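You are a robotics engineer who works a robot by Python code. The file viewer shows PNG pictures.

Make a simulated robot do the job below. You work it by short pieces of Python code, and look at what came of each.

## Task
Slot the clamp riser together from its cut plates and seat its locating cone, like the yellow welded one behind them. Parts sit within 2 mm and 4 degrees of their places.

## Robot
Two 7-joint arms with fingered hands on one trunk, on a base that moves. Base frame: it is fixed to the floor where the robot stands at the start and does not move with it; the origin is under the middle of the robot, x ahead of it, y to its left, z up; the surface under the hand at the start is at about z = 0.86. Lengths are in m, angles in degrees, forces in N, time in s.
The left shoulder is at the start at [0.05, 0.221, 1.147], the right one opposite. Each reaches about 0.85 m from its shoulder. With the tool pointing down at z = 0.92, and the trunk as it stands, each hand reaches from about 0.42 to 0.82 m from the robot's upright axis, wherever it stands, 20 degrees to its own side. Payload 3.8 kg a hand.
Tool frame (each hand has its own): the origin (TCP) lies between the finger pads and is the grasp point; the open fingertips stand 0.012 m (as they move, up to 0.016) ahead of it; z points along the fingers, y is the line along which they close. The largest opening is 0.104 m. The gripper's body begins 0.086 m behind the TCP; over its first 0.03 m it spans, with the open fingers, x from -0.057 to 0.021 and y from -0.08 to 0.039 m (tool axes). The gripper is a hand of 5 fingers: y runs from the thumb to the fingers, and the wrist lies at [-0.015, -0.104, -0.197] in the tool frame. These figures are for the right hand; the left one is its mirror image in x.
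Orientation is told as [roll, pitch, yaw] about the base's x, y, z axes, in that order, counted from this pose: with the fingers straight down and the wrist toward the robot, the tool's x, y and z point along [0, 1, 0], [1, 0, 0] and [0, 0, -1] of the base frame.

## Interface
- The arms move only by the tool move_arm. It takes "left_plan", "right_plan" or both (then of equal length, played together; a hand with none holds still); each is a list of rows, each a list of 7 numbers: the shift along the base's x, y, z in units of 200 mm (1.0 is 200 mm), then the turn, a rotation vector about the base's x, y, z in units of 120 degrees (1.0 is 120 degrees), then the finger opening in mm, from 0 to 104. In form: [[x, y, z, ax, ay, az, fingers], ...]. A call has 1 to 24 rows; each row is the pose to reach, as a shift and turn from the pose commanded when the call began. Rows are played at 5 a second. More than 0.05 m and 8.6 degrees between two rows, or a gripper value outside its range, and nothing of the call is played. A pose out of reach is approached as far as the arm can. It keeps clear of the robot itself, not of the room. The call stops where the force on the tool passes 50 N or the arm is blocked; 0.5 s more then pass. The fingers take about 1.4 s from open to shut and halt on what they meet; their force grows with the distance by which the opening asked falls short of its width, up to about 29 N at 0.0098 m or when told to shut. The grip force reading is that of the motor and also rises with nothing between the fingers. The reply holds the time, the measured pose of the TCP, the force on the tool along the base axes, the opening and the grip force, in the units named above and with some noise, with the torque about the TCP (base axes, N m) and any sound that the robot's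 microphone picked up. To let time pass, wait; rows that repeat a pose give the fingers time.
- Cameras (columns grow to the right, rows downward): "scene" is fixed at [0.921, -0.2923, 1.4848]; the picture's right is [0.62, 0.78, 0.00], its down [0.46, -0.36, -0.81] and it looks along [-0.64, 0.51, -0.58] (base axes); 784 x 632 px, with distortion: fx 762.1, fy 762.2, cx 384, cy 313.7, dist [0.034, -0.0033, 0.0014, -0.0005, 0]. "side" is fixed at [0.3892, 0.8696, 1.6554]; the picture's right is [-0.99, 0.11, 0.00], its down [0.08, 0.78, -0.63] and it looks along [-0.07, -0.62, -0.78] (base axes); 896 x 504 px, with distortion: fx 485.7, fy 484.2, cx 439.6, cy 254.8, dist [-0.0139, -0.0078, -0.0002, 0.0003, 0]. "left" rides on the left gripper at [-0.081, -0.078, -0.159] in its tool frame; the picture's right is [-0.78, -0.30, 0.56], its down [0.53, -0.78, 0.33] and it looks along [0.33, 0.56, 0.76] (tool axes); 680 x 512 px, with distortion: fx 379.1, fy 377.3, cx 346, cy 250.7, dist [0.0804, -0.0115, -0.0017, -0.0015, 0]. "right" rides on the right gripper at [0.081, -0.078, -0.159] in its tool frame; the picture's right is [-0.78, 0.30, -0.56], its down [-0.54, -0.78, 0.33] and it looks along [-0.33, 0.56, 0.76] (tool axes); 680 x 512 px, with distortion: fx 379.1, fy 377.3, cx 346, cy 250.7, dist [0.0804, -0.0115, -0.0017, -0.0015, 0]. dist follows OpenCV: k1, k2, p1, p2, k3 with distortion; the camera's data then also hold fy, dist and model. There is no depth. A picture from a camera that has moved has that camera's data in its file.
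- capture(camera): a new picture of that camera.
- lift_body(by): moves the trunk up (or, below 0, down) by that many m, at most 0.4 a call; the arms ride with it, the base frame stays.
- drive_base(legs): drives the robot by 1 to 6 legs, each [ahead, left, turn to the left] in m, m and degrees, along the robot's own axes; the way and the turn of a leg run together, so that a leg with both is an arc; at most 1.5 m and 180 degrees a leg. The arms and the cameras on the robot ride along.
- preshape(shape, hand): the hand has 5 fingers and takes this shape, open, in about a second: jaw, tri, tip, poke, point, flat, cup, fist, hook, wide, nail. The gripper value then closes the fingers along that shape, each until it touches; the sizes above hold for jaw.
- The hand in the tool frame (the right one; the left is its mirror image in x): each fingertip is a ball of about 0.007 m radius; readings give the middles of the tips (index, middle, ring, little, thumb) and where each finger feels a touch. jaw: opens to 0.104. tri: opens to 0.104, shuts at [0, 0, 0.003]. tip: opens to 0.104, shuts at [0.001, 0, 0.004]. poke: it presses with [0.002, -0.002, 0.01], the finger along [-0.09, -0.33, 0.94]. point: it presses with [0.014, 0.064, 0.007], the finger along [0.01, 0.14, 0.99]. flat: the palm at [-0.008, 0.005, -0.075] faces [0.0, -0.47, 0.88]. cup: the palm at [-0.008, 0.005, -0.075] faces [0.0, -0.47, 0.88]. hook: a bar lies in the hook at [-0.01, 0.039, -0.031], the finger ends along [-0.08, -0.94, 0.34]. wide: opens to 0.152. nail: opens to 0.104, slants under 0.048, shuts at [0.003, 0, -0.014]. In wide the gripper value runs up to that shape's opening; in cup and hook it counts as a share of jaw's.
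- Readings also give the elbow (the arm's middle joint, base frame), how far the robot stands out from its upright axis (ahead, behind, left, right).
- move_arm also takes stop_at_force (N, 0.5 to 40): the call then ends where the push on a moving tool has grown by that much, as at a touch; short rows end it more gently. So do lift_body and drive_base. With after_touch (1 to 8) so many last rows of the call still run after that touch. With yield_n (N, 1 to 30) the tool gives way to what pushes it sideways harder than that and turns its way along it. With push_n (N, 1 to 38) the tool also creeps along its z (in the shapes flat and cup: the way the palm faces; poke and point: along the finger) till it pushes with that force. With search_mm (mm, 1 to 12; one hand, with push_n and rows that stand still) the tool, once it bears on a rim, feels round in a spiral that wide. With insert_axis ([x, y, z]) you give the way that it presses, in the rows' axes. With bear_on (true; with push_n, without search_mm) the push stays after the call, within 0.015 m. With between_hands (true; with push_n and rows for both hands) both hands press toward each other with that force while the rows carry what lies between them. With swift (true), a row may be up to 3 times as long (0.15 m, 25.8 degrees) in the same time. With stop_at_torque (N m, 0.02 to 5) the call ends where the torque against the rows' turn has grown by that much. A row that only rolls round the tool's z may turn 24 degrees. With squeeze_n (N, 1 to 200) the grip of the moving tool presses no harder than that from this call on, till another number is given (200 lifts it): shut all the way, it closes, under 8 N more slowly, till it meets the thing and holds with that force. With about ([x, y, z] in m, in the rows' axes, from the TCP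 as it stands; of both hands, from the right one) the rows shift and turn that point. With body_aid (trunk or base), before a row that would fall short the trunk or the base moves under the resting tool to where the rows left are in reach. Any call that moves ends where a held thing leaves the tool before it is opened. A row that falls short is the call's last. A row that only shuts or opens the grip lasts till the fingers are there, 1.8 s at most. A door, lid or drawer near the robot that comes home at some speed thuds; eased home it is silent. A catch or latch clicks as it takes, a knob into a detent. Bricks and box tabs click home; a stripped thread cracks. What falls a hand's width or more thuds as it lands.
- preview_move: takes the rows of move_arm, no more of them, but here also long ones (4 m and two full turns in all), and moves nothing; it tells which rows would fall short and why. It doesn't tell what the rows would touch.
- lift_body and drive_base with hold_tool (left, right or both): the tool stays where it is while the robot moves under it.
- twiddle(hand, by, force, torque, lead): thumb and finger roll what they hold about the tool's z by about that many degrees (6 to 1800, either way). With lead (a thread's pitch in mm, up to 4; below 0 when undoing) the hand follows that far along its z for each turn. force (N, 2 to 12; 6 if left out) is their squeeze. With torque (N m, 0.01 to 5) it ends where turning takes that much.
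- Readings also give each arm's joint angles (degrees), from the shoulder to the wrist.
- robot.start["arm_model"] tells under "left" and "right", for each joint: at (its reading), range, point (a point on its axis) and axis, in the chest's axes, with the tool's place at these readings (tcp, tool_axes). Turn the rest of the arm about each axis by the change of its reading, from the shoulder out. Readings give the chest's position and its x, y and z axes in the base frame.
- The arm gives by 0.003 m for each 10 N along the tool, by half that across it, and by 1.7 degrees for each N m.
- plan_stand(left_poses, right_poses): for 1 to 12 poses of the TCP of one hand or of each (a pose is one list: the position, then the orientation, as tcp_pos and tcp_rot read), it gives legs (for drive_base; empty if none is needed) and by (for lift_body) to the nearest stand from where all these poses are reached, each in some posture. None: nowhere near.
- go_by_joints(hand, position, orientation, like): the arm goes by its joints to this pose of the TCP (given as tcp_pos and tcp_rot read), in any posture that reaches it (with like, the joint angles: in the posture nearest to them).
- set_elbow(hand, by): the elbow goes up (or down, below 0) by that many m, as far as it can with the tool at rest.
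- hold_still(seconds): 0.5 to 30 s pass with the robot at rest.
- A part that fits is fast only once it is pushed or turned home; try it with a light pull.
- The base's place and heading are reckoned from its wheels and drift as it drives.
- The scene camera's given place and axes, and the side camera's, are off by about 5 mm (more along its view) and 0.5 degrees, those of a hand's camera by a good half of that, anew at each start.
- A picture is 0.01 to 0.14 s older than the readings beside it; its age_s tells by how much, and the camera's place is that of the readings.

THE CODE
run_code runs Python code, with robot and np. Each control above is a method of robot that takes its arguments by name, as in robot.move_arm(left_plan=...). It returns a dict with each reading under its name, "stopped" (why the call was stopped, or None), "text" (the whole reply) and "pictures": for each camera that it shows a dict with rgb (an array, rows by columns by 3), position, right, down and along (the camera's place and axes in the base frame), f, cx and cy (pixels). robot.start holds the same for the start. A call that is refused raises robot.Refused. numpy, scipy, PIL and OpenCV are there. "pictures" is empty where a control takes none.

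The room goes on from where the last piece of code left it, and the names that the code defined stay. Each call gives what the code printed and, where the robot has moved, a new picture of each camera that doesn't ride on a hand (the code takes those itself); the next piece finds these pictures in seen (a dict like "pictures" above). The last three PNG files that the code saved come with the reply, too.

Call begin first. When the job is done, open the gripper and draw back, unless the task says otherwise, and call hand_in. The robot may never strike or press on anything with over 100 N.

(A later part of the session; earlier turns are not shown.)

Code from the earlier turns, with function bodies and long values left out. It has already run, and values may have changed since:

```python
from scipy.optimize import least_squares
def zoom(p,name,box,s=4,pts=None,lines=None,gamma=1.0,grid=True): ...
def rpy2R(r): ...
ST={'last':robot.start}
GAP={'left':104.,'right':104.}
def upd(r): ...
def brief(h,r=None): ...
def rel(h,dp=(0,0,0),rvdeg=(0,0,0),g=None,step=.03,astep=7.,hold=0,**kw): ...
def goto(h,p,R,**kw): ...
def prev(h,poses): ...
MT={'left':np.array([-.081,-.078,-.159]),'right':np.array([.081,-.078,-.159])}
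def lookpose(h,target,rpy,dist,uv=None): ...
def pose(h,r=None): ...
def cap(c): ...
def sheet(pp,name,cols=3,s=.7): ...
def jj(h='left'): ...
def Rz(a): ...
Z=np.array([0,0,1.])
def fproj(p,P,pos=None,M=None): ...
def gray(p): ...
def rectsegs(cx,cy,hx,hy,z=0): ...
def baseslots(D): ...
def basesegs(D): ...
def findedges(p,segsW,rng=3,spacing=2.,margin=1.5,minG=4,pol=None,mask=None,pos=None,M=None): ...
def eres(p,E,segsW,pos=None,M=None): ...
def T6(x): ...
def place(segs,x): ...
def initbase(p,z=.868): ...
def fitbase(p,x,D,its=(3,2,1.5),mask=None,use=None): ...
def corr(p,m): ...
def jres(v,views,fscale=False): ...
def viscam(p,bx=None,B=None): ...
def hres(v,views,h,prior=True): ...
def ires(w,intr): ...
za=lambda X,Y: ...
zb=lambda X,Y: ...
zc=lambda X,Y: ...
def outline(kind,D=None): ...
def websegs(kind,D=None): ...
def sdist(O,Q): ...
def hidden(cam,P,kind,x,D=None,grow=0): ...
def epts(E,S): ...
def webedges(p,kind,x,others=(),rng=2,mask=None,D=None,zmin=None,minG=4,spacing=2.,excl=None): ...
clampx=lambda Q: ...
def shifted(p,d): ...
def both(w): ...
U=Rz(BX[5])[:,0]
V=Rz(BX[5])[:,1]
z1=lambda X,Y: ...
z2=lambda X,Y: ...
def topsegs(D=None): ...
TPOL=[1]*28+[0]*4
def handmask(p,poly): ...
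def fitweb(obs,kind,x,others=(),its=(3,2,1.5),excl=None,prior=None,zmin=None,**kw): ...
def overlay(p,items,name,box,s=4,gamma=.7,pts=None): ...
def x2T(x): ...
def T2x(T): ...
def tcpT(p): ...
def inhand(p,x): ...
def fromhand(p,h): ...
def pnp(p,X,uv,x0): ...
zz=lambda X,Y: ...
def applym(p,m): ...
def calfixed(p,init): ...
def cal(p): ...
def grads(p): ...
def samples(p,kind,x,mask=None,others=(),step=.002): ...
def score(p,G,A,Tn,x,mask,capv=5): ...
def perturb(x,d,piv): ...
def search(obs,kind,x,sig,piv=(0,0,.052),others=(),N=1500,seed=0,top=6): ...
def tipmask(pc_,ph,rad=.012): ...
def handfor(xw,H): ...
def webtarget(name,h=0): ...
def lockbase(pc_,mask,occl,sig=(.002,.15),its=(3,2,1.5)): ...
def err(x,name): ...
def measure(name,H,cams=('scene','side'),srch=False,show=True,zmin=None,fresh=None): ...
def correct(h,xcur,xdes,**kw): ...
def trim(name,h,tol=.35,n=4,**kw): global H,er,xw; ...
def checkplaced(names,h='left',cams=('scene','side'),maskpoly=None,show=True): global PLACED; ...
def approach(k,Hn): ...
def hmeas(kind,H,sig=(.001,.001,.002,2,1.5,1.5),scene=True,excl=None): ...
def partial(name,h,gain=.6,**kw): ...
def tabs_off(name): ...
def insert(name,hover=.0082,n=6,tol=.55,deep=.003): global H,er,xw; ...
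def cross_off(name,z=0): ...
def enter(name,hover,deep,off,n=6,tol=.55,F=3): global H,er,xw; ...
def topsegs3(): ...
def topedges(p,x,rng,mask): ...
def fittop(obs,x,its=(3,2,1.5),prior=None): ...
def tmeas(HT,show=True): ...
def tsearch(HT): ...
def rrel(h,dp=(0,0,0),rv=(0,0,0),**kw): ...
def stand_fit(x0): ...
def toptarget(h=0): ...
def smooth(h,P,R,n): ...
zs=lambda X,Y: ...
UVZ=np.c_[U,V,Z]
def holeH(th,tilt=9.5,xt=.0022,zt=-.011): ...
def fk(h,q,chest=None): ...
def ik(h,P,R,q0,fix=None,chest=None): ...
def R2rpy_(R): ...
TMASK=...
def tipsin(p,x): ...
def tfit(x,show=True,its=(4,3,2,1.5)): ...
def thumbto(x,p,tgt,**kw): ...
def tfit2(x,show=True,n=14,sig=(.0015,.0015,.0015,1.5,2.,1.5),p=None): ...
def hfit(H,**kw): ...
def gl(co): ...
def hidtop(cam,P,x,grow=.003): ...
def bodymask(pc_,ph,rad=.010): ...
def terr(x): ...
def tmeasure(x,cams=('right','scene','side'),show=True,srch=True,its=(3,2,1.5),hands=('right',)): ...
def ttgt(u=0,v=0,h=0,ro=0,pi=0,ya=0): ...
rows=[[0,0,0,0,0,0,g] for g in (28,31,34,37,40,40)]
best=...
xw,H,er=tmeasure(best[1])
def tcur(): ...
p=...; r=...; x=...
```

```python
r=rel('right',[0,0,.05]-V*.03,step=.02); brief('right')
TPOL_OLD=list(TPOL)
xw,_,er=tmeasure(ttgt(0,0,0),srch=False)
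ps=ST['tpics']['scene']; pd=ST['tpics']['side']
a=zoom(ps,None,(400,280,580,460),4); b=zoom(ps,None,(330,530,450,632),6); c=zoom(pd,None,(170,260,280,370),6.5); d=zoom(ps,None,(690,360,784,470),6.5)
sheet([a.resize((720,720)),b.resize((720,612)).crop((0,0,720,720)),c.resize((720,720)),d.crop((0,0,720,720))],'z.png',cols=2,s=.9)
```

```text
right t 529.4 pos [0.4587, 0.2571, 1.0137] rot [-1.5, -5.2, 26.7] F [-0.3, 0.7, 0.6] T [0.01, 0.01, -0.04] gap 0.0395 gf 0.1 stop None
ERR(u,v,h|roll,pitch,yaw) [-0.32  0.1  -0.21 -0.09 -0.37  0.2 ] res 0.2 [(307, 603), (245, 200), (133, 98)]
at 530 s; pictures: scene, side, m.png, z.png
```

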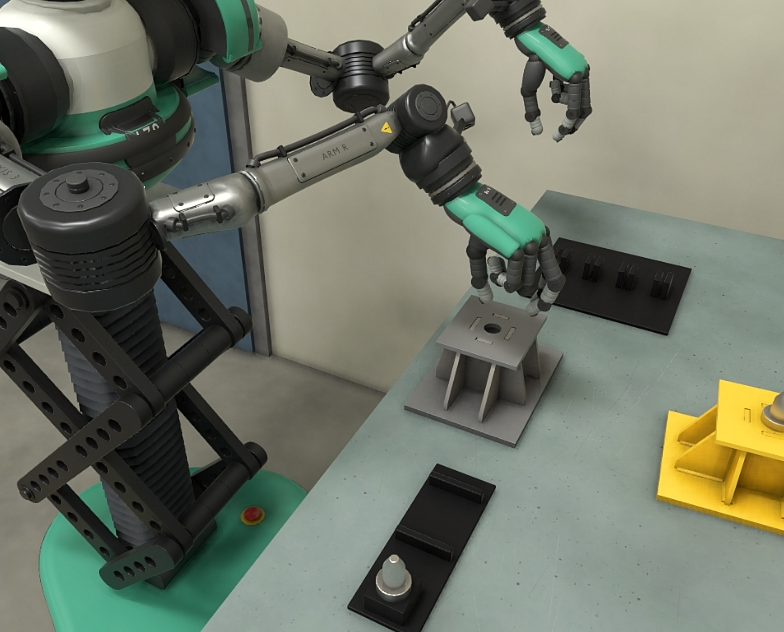

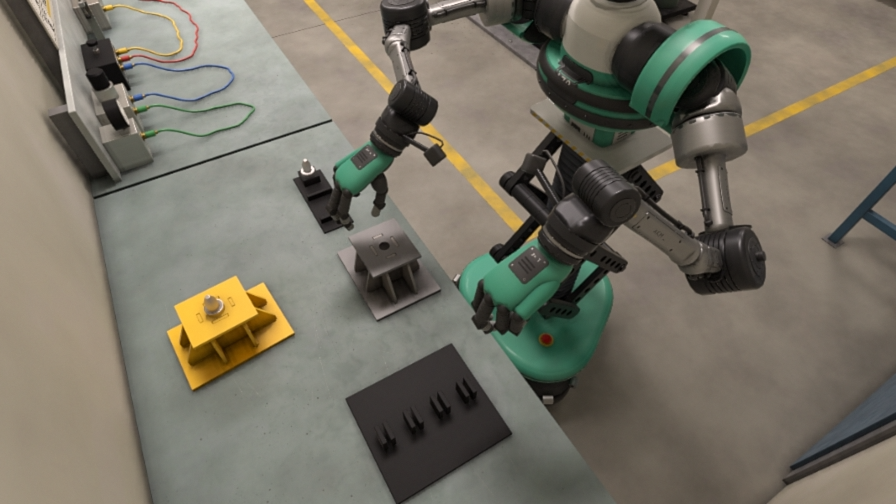

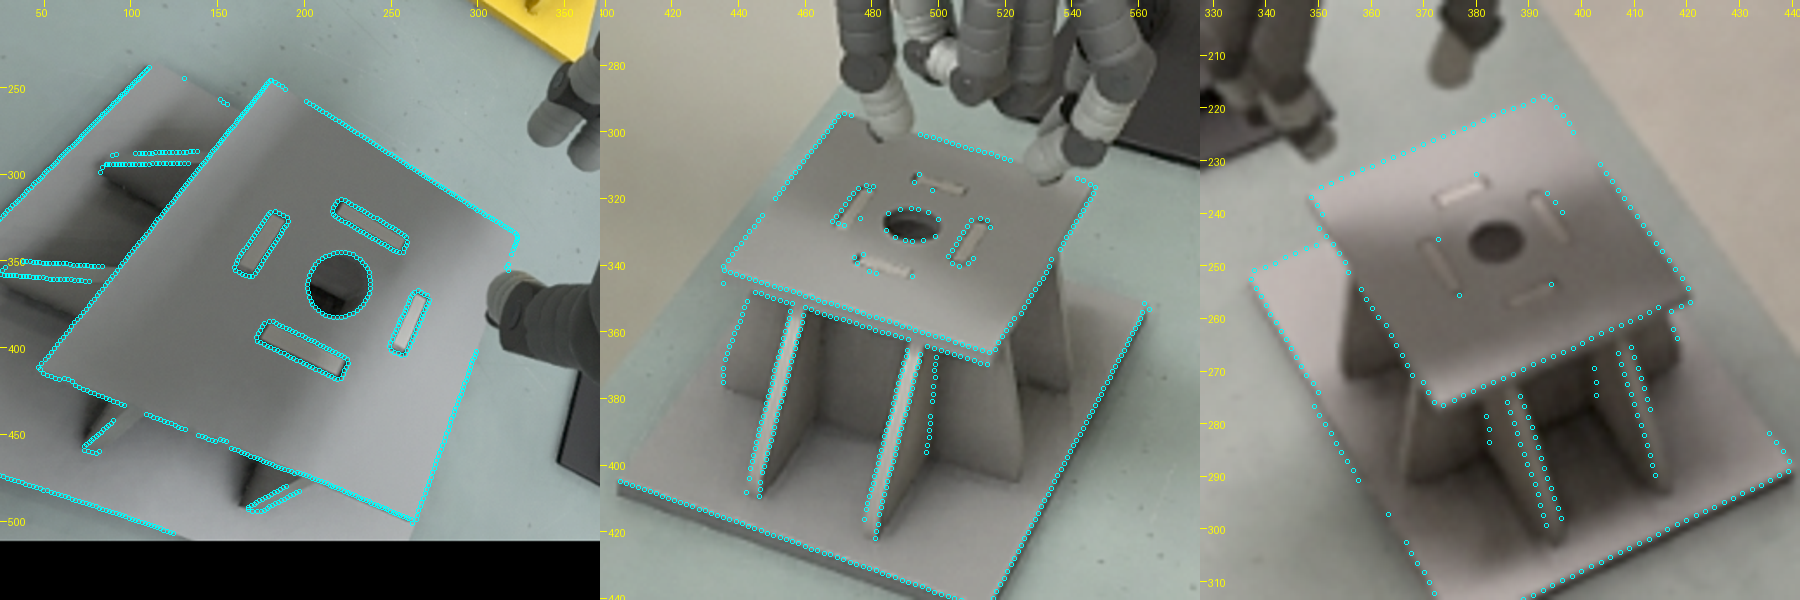

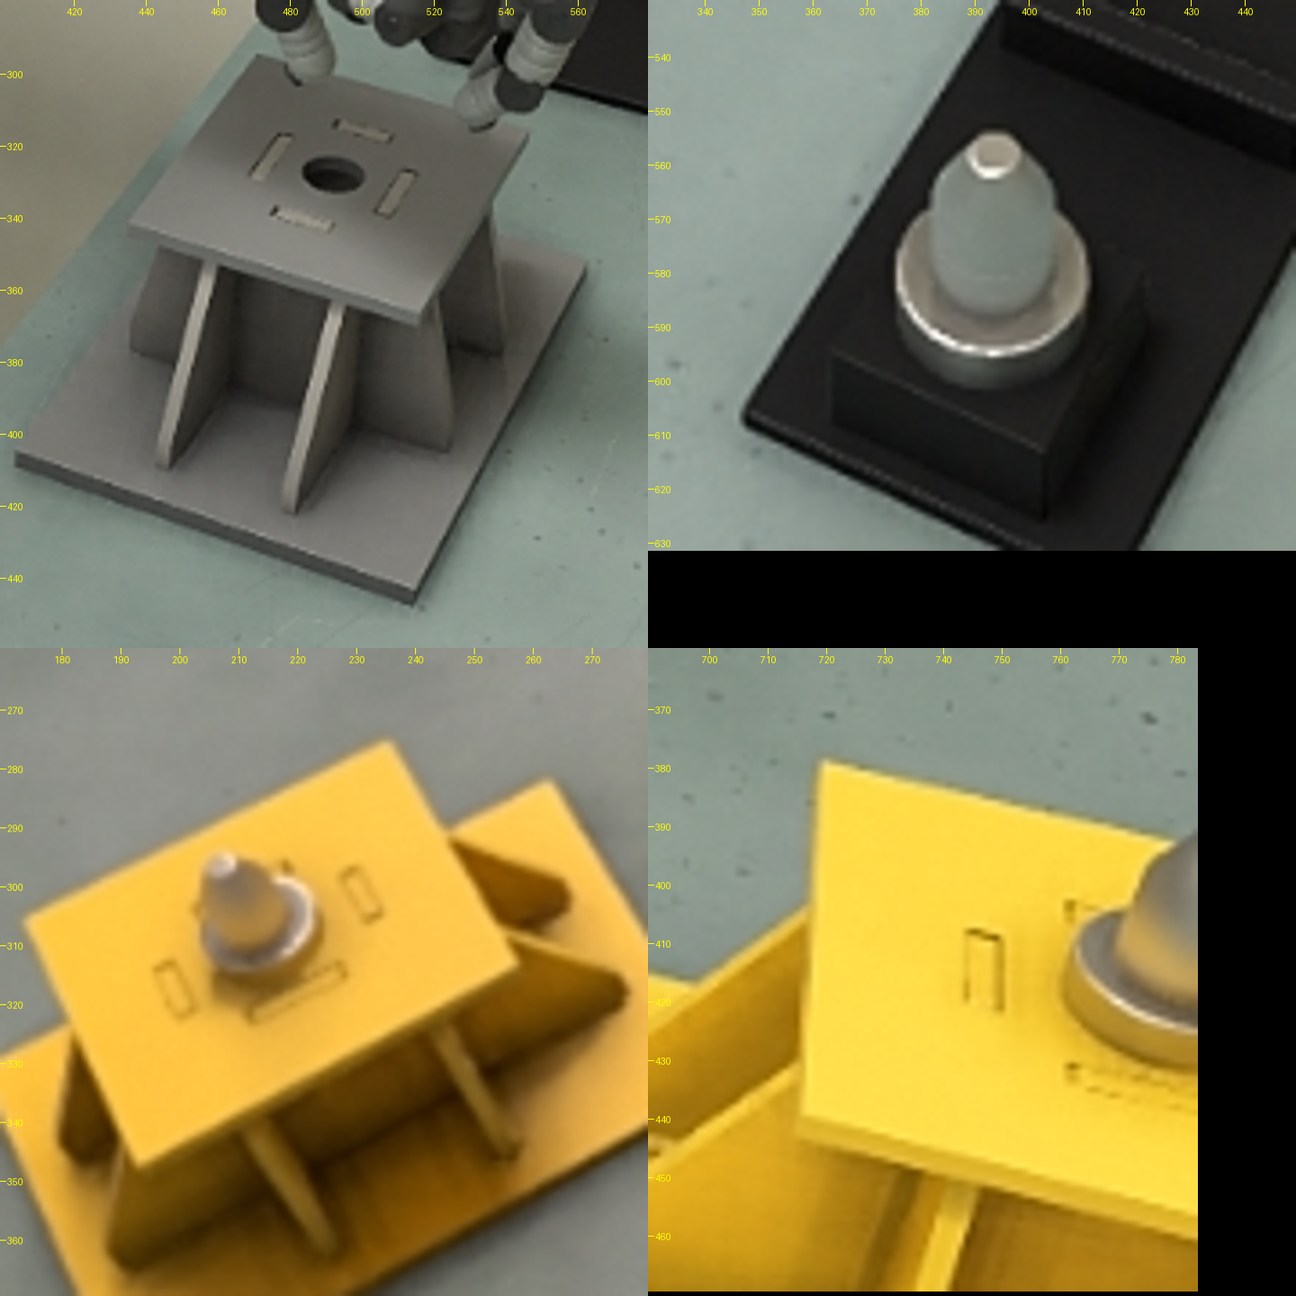

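```python
XTOP=xw.copy()
CT=np.array([.594,-.0175,.927])
Rc=rpy2R([0,0,24.3])
rr=prev('right',[(CT+[0,0,.09],Rc),(CT+[0,0,.04]-U*.02,Rc),(CT-[0,0,.02],Rc)])
r=goto('right',CT+[0,0,.09],Rc,g=45); brief('right')
r=goto('right',CT+[0,0,.035]-U*.02-V*.03,Rc,step=.02); brief('right'); c1=cap('right')
r=goto('right',CT+[0,0,.03],Rc,step=.02); c2=cap('right'); print(c2['tips'])
cs=cap('scene'); cd=cap('side')
ims=[]
for p in (c1,c2,cs,cd):
    q=cal(p); c=fproj(q,CT-Z*.025)[0]; hw=int(.045*q['f']/np.linalg.norm(q['position']-CT)); print(c,hw)
    ims.append(zoom(q,None,(int(c[0])-hw,int(c[1])-hw,int(c[0])+hw,int(c[1])+hw),330/hw,gamma=.7).resize((660,660)))
sheet(ims,'z.png',cols=2,s=1)
```

```text
every row is in reach
right fingertips at the last pose, as now bent (base frame): [[0.616, 0.002, 0.903], [0.623, -0.014, 0.903], [0.599, -0.043, 0.962], [0.602, -0.053, 0.969], [0.569, -0.029, 0.904]]
right t 532.5 pos [0.5934, -0.0165, 1.0172] rot [0.0, 0.2, 24.3] F [0.0, 0.4, 0.0] T [0.01, 0.0, 0.03] gap 0.0441 gf 0.1 stop None
right t 533.8 pos [0.5877, -0.0529, 0.9628] rot [0.0, 0.2, 24.3] F [0.4, 0.5, 0.1] T [-0.02, 0.01, -0.01] gap 0.0441 gf 0.0 stop None
[[ 0.0083  0.03    0.0032]
 [-0.0094  0.0288  0.0039]
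 [-0.0251 -0.0072 -0.0557]
 [-0.0362 -0.0077 -0.0622]
 [ 0.0003 -0.0309  0.0031]]
[264.807  287.6191] 73
[294.6742 338.5307] 74
[392.807  575.2233] 48
[306.8637 168.0574] 18
at 536 s; pictures: scene, side, z.png
```

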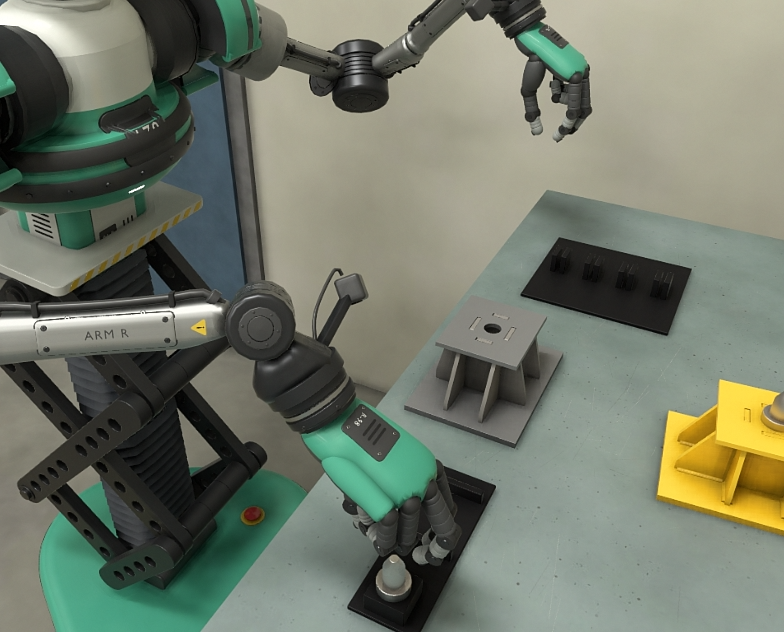

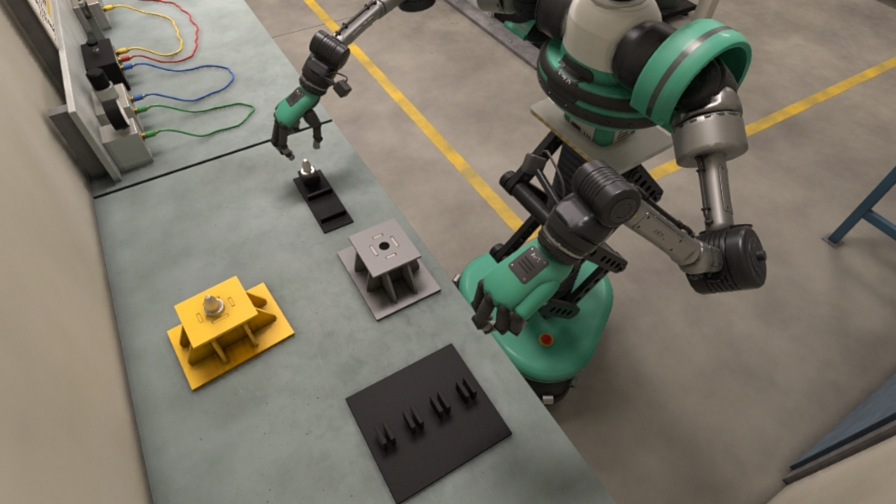

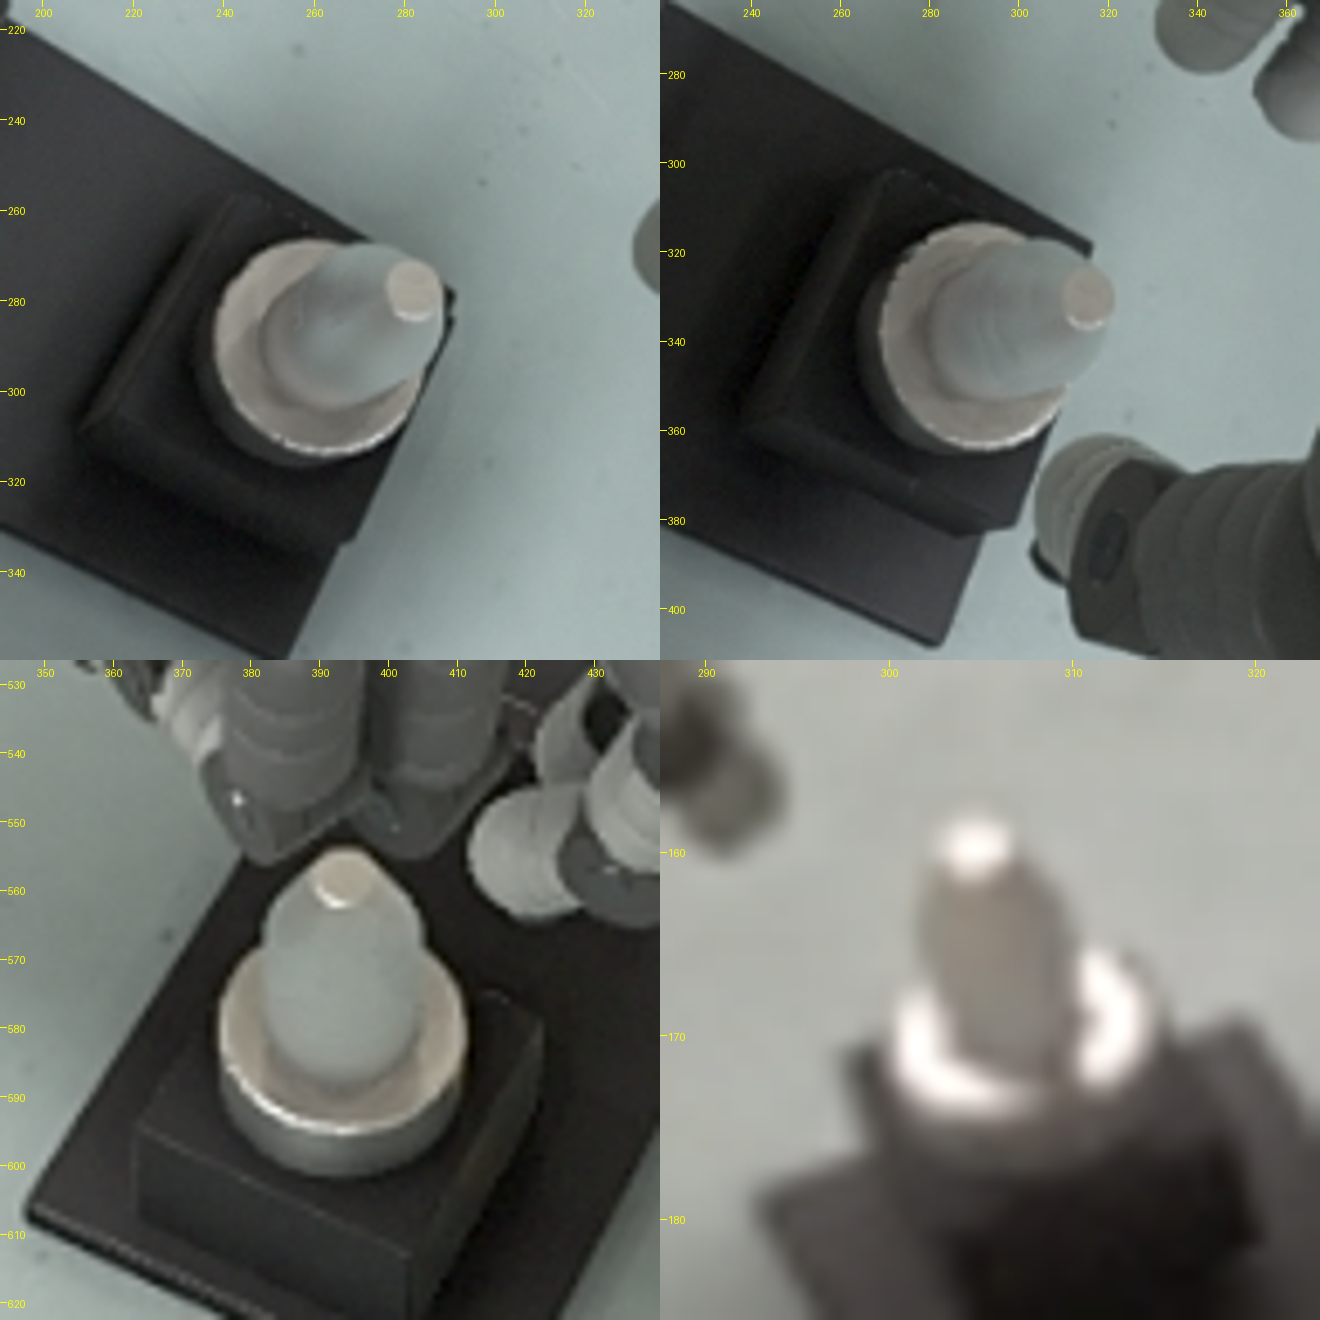

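```python
Q=[cal(p) for p in (c1,c2,cs,cd)]
def tri2(Q,px,x0,w=None):
    w=w or [1]*len(Q)
    s=least_squares(lambda X:np.concatenate([(fproj(q,X)[0]-u)*k for q,u,k in zip(Q,px,w)]),x0,x_scale=.001); return s.x,np.round(s.fun,1)
tip,e=tri2(Q,[(281.5,277.7),(315.3,330.3),(393.7,558.2),(304.7,159.7)],CT,[.5,.5,1,1]); print(tip,e)
fl,e=tri2(Q,[(261.5,290.7),(291.7,339),(393.5,580.8),(307.2,169.6)],CT,[.5,.5,1,1]); print(fl,e)
CD=dict(rf=.017,tf=.010,rb=.011,hb=.018,rt=.004,ht=tip[2]-fl[2])
def circ(r,z,n=36):
    a=np.linspace(0,2*np.pi,n+1); return np.c_[r*np.cos(a),r*np.sin(a),0*a+z]
def conelines(x): return [place(circ(*a),x) for a in [(CD['rf'],0),(CD['rf'],-CD['tf']),(CD['rb'],0),(CD['rb'],CD['hb']),(CD['rt'],CD['ht'])]]
def coneshow(Q,x,name='z.png',extra=None,w=.04,cols=2):
    ims=[]
    for q in Q:
        c=fproj(q,x[:3])[0]; hw=int(w*q['f']/np.linalg.norm(q['position']-x[:3]))
        ims.append(zoom(q,None,(int(c[0])-hw,int(c[1])-hw,int(c[0])+hw,int(c[1])+hw),330/hw,gamma=.7,lines=[fproj(q,l) for l in conelines(x)+(extra or [])]).resize((660,660)))
    sheet(ims,name,cols=cols,s=1)
xc=np.r_[(fl[:2]+tip[:2])/2,fl[2],0,0,0]; coneshow(Q,xc); print(CD)
```

```text
[ 0.5947 -0.0176  0.9266] [ 0.2 -0.4 -0.3  0.5 -0.1 -0.  -0.4  0.1]
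[ 0.595  -0.0178  0.8954] [ 0.4 -0.5 -0.2  0.2 -0.3 -0.1 -0.2  0.5]
{'rf': 0.017, 'tf': 0.01, 'rb': 0.011, 'hb': 0.018, 'rt': 0.004, 'ht': np.float64(0.031132646229279914)}
at 536 s; pictures: z.png
```

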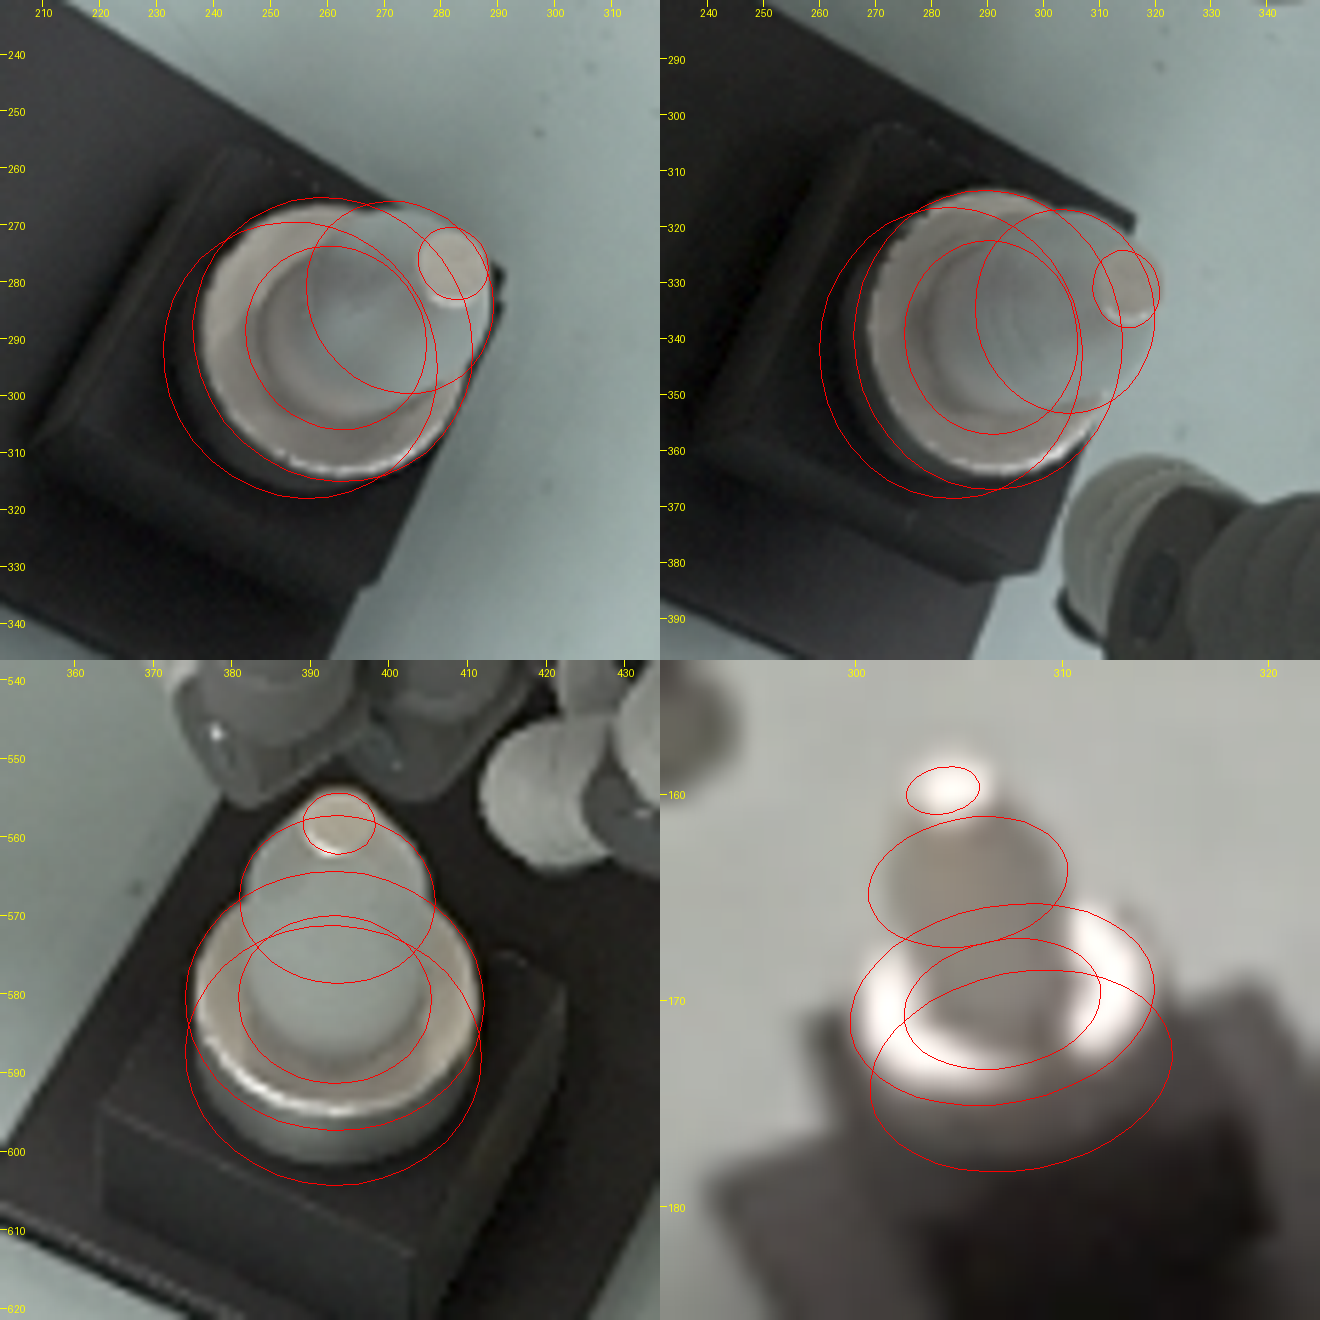

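```python
CD=dict(rf=.016,tf=.010,rb=.010,hb=.018,rt=.004,ht=.030); xc=np.array([.5949,-.0177,.8967,0,0,24.3])
Pg=xc[:3]+Z*.0138-U*.0012-V*(-.0003)
r=goto('right',Pg+Z*.012,Rc,g=38,step=.005,stop_at_force=3); brief('right')
p=cap('right'); print((p['tcp'][0]-Pg)@UVZ*1e3 if UVZ.shape==(3,3) else None)
r=goto('right',Pg,Rc,step=.003,stop_at_force=3); brief('right')
p=cap('right'); print((p['tcp'][0]-Pg)@np.c_[U,V,Z]*1e3, tipsin(p,xc).tolist())
coneshow([cal(p),cal(cap('scene'))],xc,w=.05)
```

```text
right t 537.6 pos [0.594, -0.02, 0.9231] rot [0.1, 0.4, 24.5] F [0.2, 0.6, 1.1] T [-0.02, 0.03, -0.03] gap 0.0384 gf 0.1 stop None
[ 0.314   0.5068 13.7423]
right t 539.5 pos [0.5932, -0.0188, 0.9095] rot [-0.3, 0.0, 24.0] F [0.0, -0.4, -0.1] T [-0.01, -0.02, -0.01] gap 0.0384 gf 0.1 stop None
[-1.8138 -1.6852 -0.3732] [[23.4, 7.6, 9.4], [23.3, -10.4, 9.3], [-30.2, -2.2, 10.4]]
at 540 s; pictures: scene, side, z.png
```

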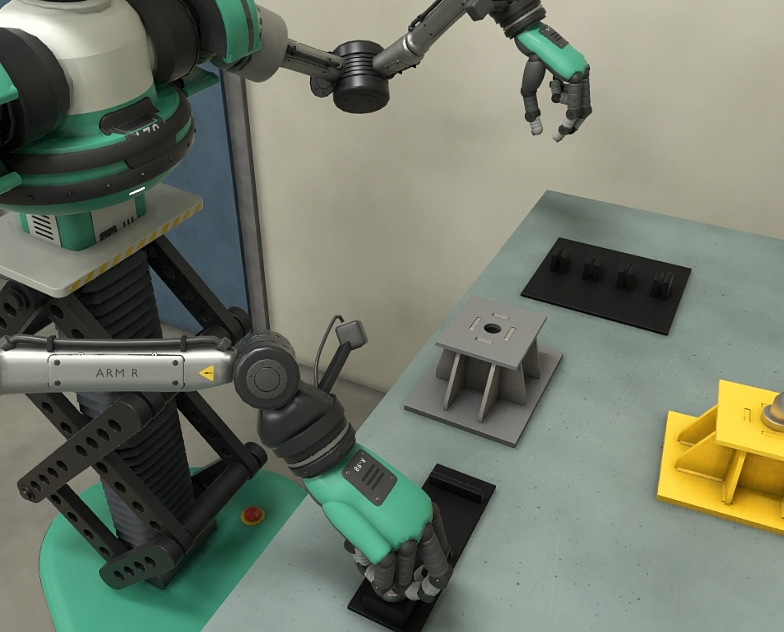

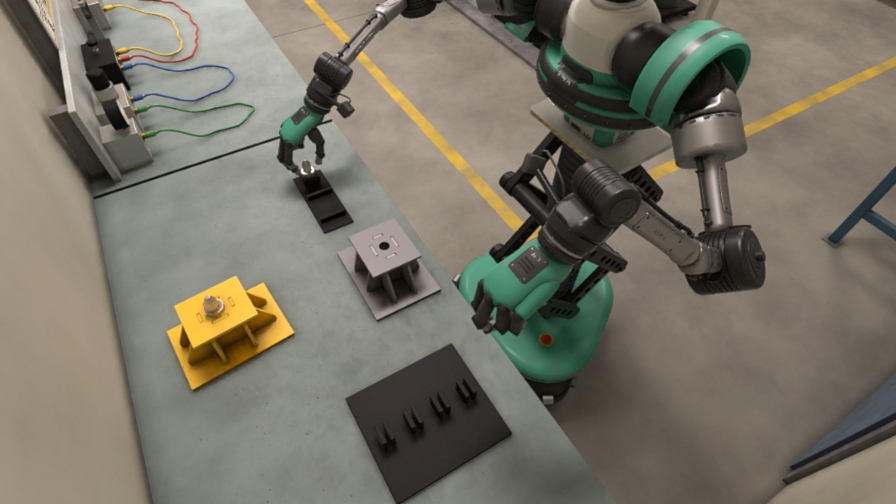

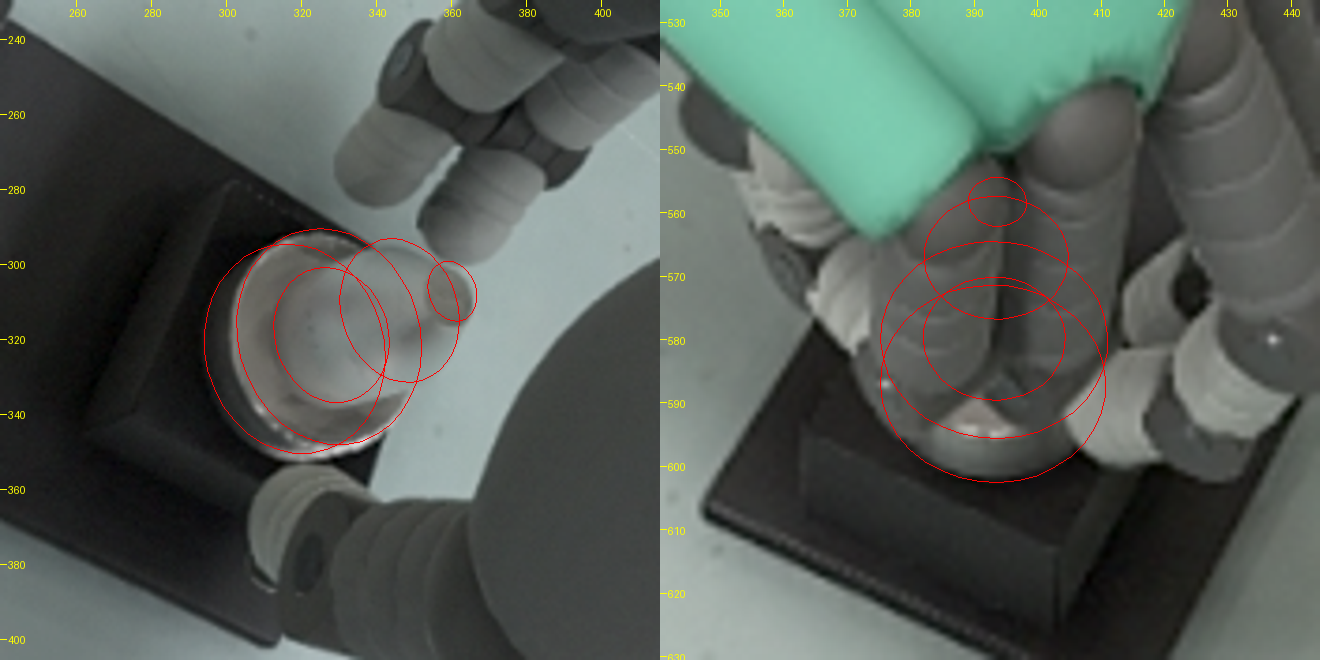

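```python
r=rel('right',U*.0012+V*.0015,step=.002); p=cap('right'); print(tipsin(p,xc).tolist())
r=rel('right',g=0,hold=4,squeeze_n=7); brief('right')
r=rel('right',g=0,hold=2,squeeze_n=12); brief('right')
p=cap('right'); print(tipsin(p,xc).tolist(),p['rd'].get('right_touch'),p['rd'].get('right_mean force'),p['tips'][[0,1,4]])
coneshow([cal(p),cal(cap('scene'))],xc,w=.05)
```

```text
[[25.3, 8.9, 8.7], [25.2, -9.1, 8.6], [-28.3, -0.8, 9.7]]
right t 543.5 pos [0.594, -0.0162, 0.9097] rot [-0.3, 0.0, 24.0] F [-1.3, -0.7, 0.5] T [0.01, 0.03, 0.03] gap 0.0137 gf 5.7 stop None
right t 544.4 pos [0.5941, -0.0162, 0.9096] rot [-0.3, 0.0, 24.0] F [0.4, 0.0, -0.6] T [0.0, 0.01, -0.01] gap 0.0125 gf 12.3 stop None
[[11.2, 8.9, 7.4], [12.9, -8.8, 8.1], [-14.8, -1.6, 10.3]] [[0.0058, 0.008, 0.0041], [-0.0064, 0.0098, 0.0035], None, None, [-0.0002, -0.0084, 0.0032]] [-0.29, 0.11, 0.04] [[ 0.0091  0.0121  0.0051]
 [-0.0086  0.0139  0.0045]
 [-0.0016 -0.0139  0.0022]]
at 545 s; pictures: scene, side, z.png
```

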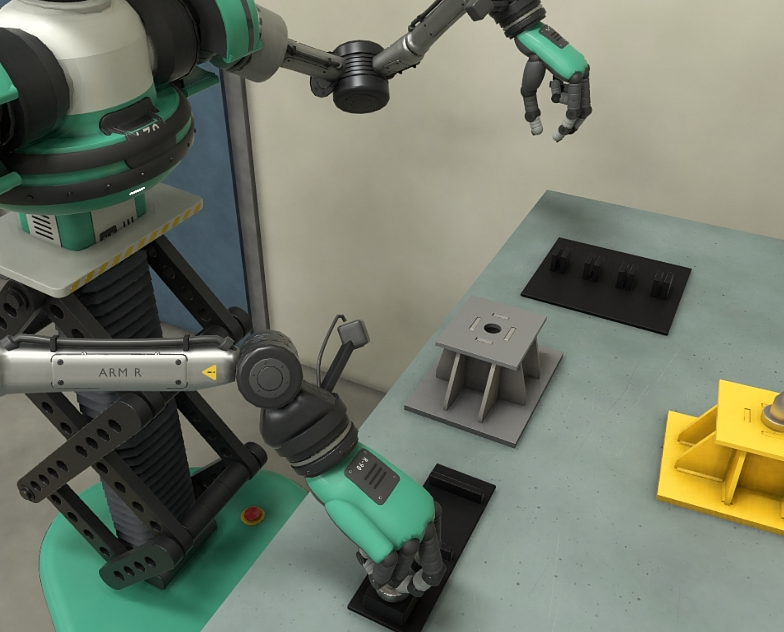

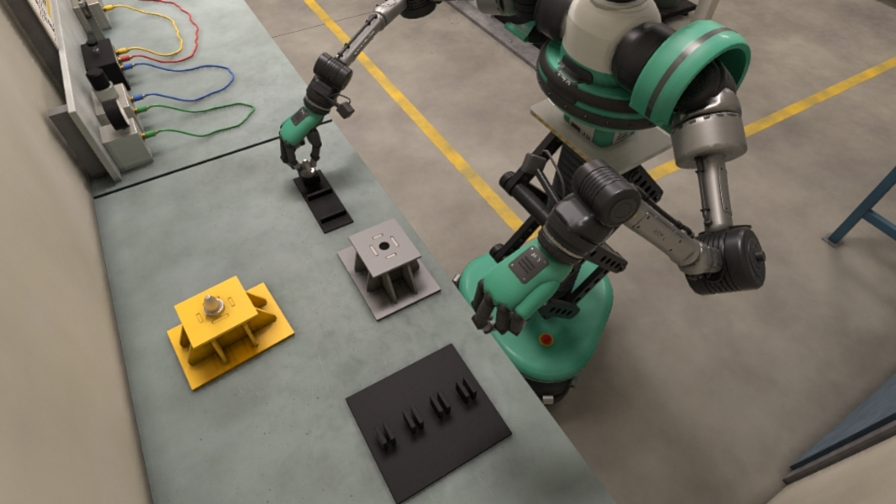

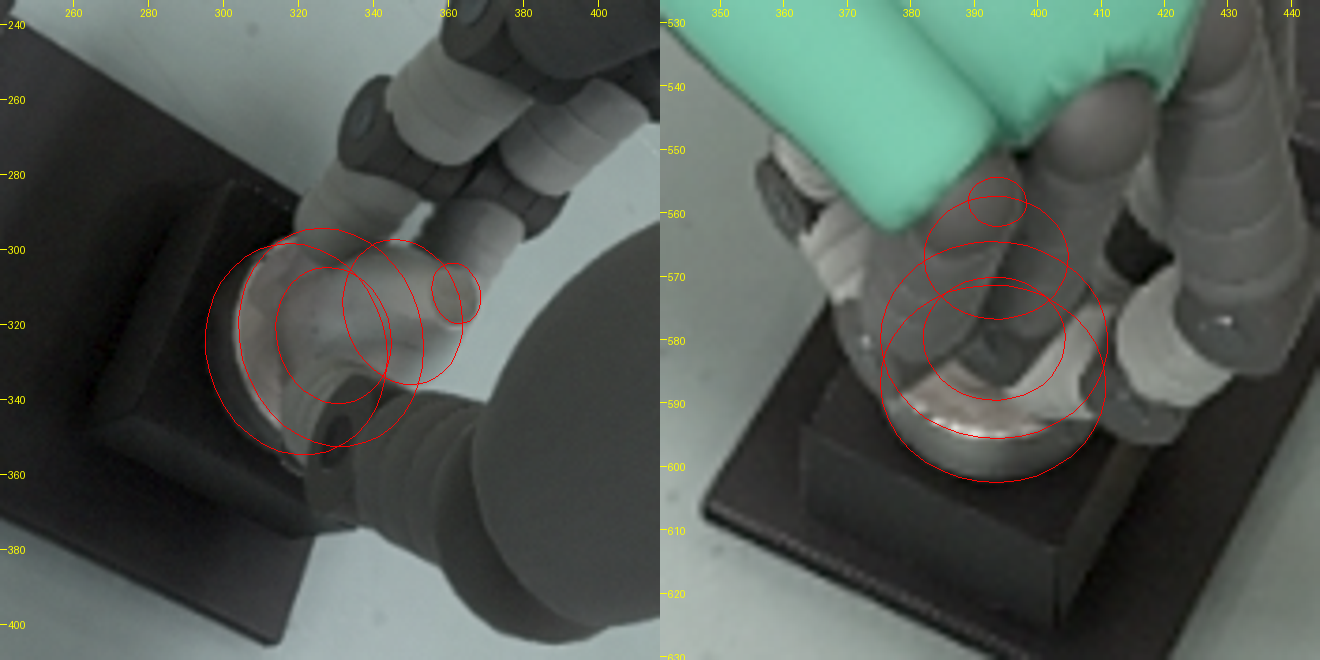

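```python
pg=p; HC=inhand(p,xc); print(HC)
r=rrel('right',[0,0,.012],step=.002,stop_at_force=6); brief('right')
p=cap('right'); print(p['rd'].get('right_touch'),p['rd'].get('right_mean force'))
if not r['stopped']:
    r=rrel('right',[0,0,.025],step=.003,stop_at_force=6); brief('right')
    p=cap('right'); print(p['rd'].get('right_touch'),p['rd'].get('right_mean force'))
coneshow([cal(p),cal(cap('scene'))],fromhand(p,HC),w=.055)
```

```text
[  0.0001  -0.0009  -0.0125   0.4207   0.0859 -89.6512]
right t 546.4 pos [0.5952, -0.0171, 0.9203] rot [-0.3, 0.0, 24.0] F [-0.5, -0.4, -2.2] T [-0.01, 0.0, 0.03] gap 0.0122 gf 12.2 stop None
[[0.0061, 0.0083, 0.004], [-0.0057, 0.0096, 0.0038], None, None, [-0.0006, -0.0091, 0.0032]] [-0.14, -0.12, -1.81]
right t 549.3 pos [0.5938, -0.0162, 0.945] rot [-0.3, 0.0, 24.0] F [0.0, -1.0, -1.7] T [0.0, -0.02, 0.03] gap 0.0121 gf 11.9 stop None
[[0.0064, 0.0078, 0.0039], [-0.007, 0.0095, 0.0033], None, None, [-0.0009, -0.0088, 0.0031]] [0.19, 0.13, -1.69]
at 550 s; pictures: scene, side, z.png
```

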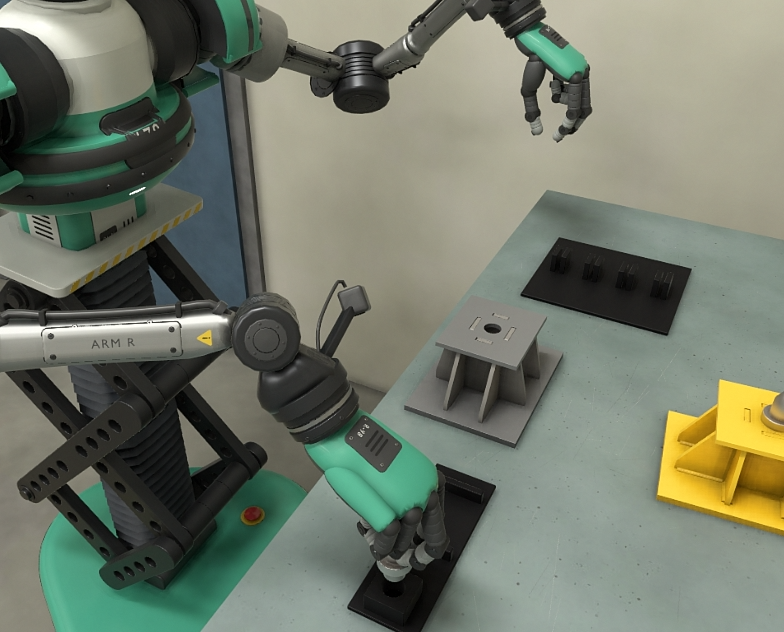

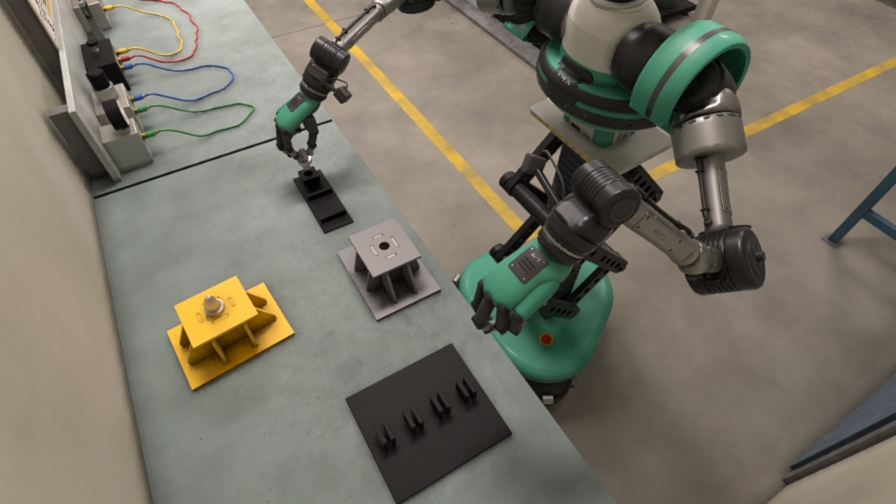

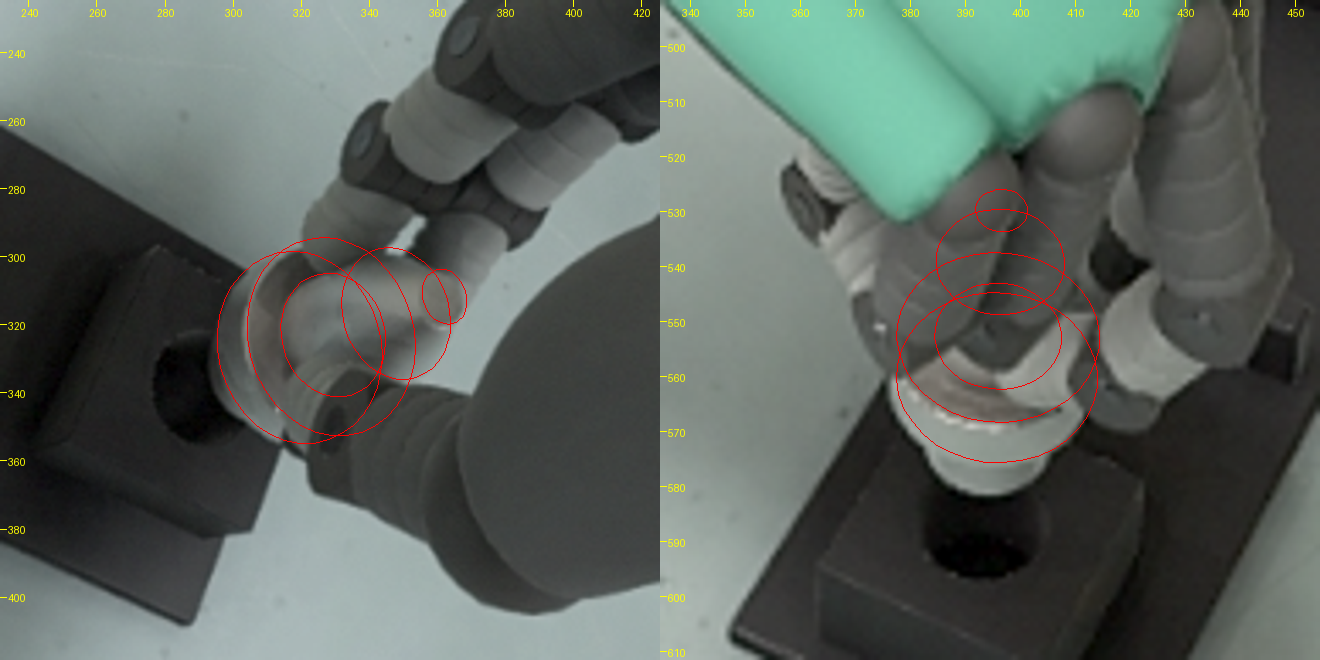

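```python
xh=np.r_[XTOP[:3]+Z*(.010+.018+.025),0,0,24.3]
Ph,Rh=handfor(xh,HC); t0,R0_=pose('right')
rr=prev('right',[(np.r_[t0[:2],Ph[2]],Rh),(Ph,Rh),(Ph-Z*.045,Rh)])
if 'every row' in rr['text']:
    r=smooth('right',np.r_[t0[:2],Ph[2]],Rh,8)
    if not r['stopped']: r=smooth('right',Ph,Rh,20)
    p=cap('right'); print(p['rd'].get('right_touch'),p['rd'].get('right_mean force'))
    coneshow([cal(p),cal(cap('scene'))],fromhand(p,HC),w=.055)
for rpy in ([0,0,-20],[0,-15,-20],[0,-25,-30],[0,-20,0]):
    P,R=lookpose('left',XTOP[:3]+Z*.02,rpy,.25,uv=(480,170)); c=P+R@MT['left']
    print(rpy,'tcp',np.round((P-XTOP[:3])@UVZ,3),'cam',np.round((c-XTOP[:3])@UVZ,3)); prev('left',[(P,R)])
```

```text
every row is in reach
right fingertips at the last pose, as now bent (base frame): [[0.429, 0.282, 0.963], [0.437, 0.267, 0.964], [0.427, 0.245, 1.032], [0.431, 0.233, 1.037], [0.409, 0.264, 0.964]]
right t 551.9 pos [0.594, -0.0184, 1.0115] rot [-0.3, 0.0, 24.0] F [0.3, -0.1, -0.8] T [-0.03, -0.03, -0.01] gap 0.0129 gf 11.6 stop None
right t 556.2 pos [0.4224, 0.2705, 1.0117] rot [-0.3, -0.4, 24.0] F [-0.6, 0.5, -1.4] T [0.01, 0.01, -0.01] gap 0.0129 gf 11.7 stop None
[[0.0063, 0.008, 0.004], [-0.0065, 0.009, 0.0021], None, None, [-0.0012, -0.0092, 0.0029]] [0.17, -0.28, -1.43]
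[0, 0, -20] tcp [0.019 0.112 0.066] cam [-0.093  0.109  0.225]
every row is in reach
left fingertips at the last pose, as now bent (base frame): [[0.407, 0.369, 1.007], [0.412, 0.384, 1.006], [0.397, 0.407, 1.065], [0.401, 0.419, 1.072], [0.38, 0.387, 1.007]]
[0, -15, -20] tcp [0.012 0.119 0.048] cam [-0.127  0.142  0.181]
every row is in reach
left fingertips at the last pose, as now bent (base frame): [[0.398, 0.372, 0.993], [0.404, 0.387, 0.992], [0.375, 0.416, 1.043], [0.377, 0.428, 1.05], [0.372, 0.39, 0.985]]
[0, -25, -30] tcp [0.031 0.118 0.034] cam [-0.115  0.183  0.146]
every row is in reach
left fingertips at the last pose, as now bent (base frame): [[0.412, 0.377, 0.982], [0.421, 0.391, 0.981], [0.39, 0.428, 1.025], [0.393, 0.44, 1.031], [0.392, 0.398, 0.969]]
[0, -20, 0] tcp [-0.031  0.117  0.041] cam [-0.181  0.096  0.164]
every row is in reach
left fingertips at the last pose, as now bent (base frame): [[0.363, 0.357, 0.988], [0.363, 0.373, 0.987], [0.322, 0.39, 1.035], [0.319, 0.402, 1.041], [0.333, 0.365, 0.977]]
at 557 s; pictures: scene, side, z.png
```

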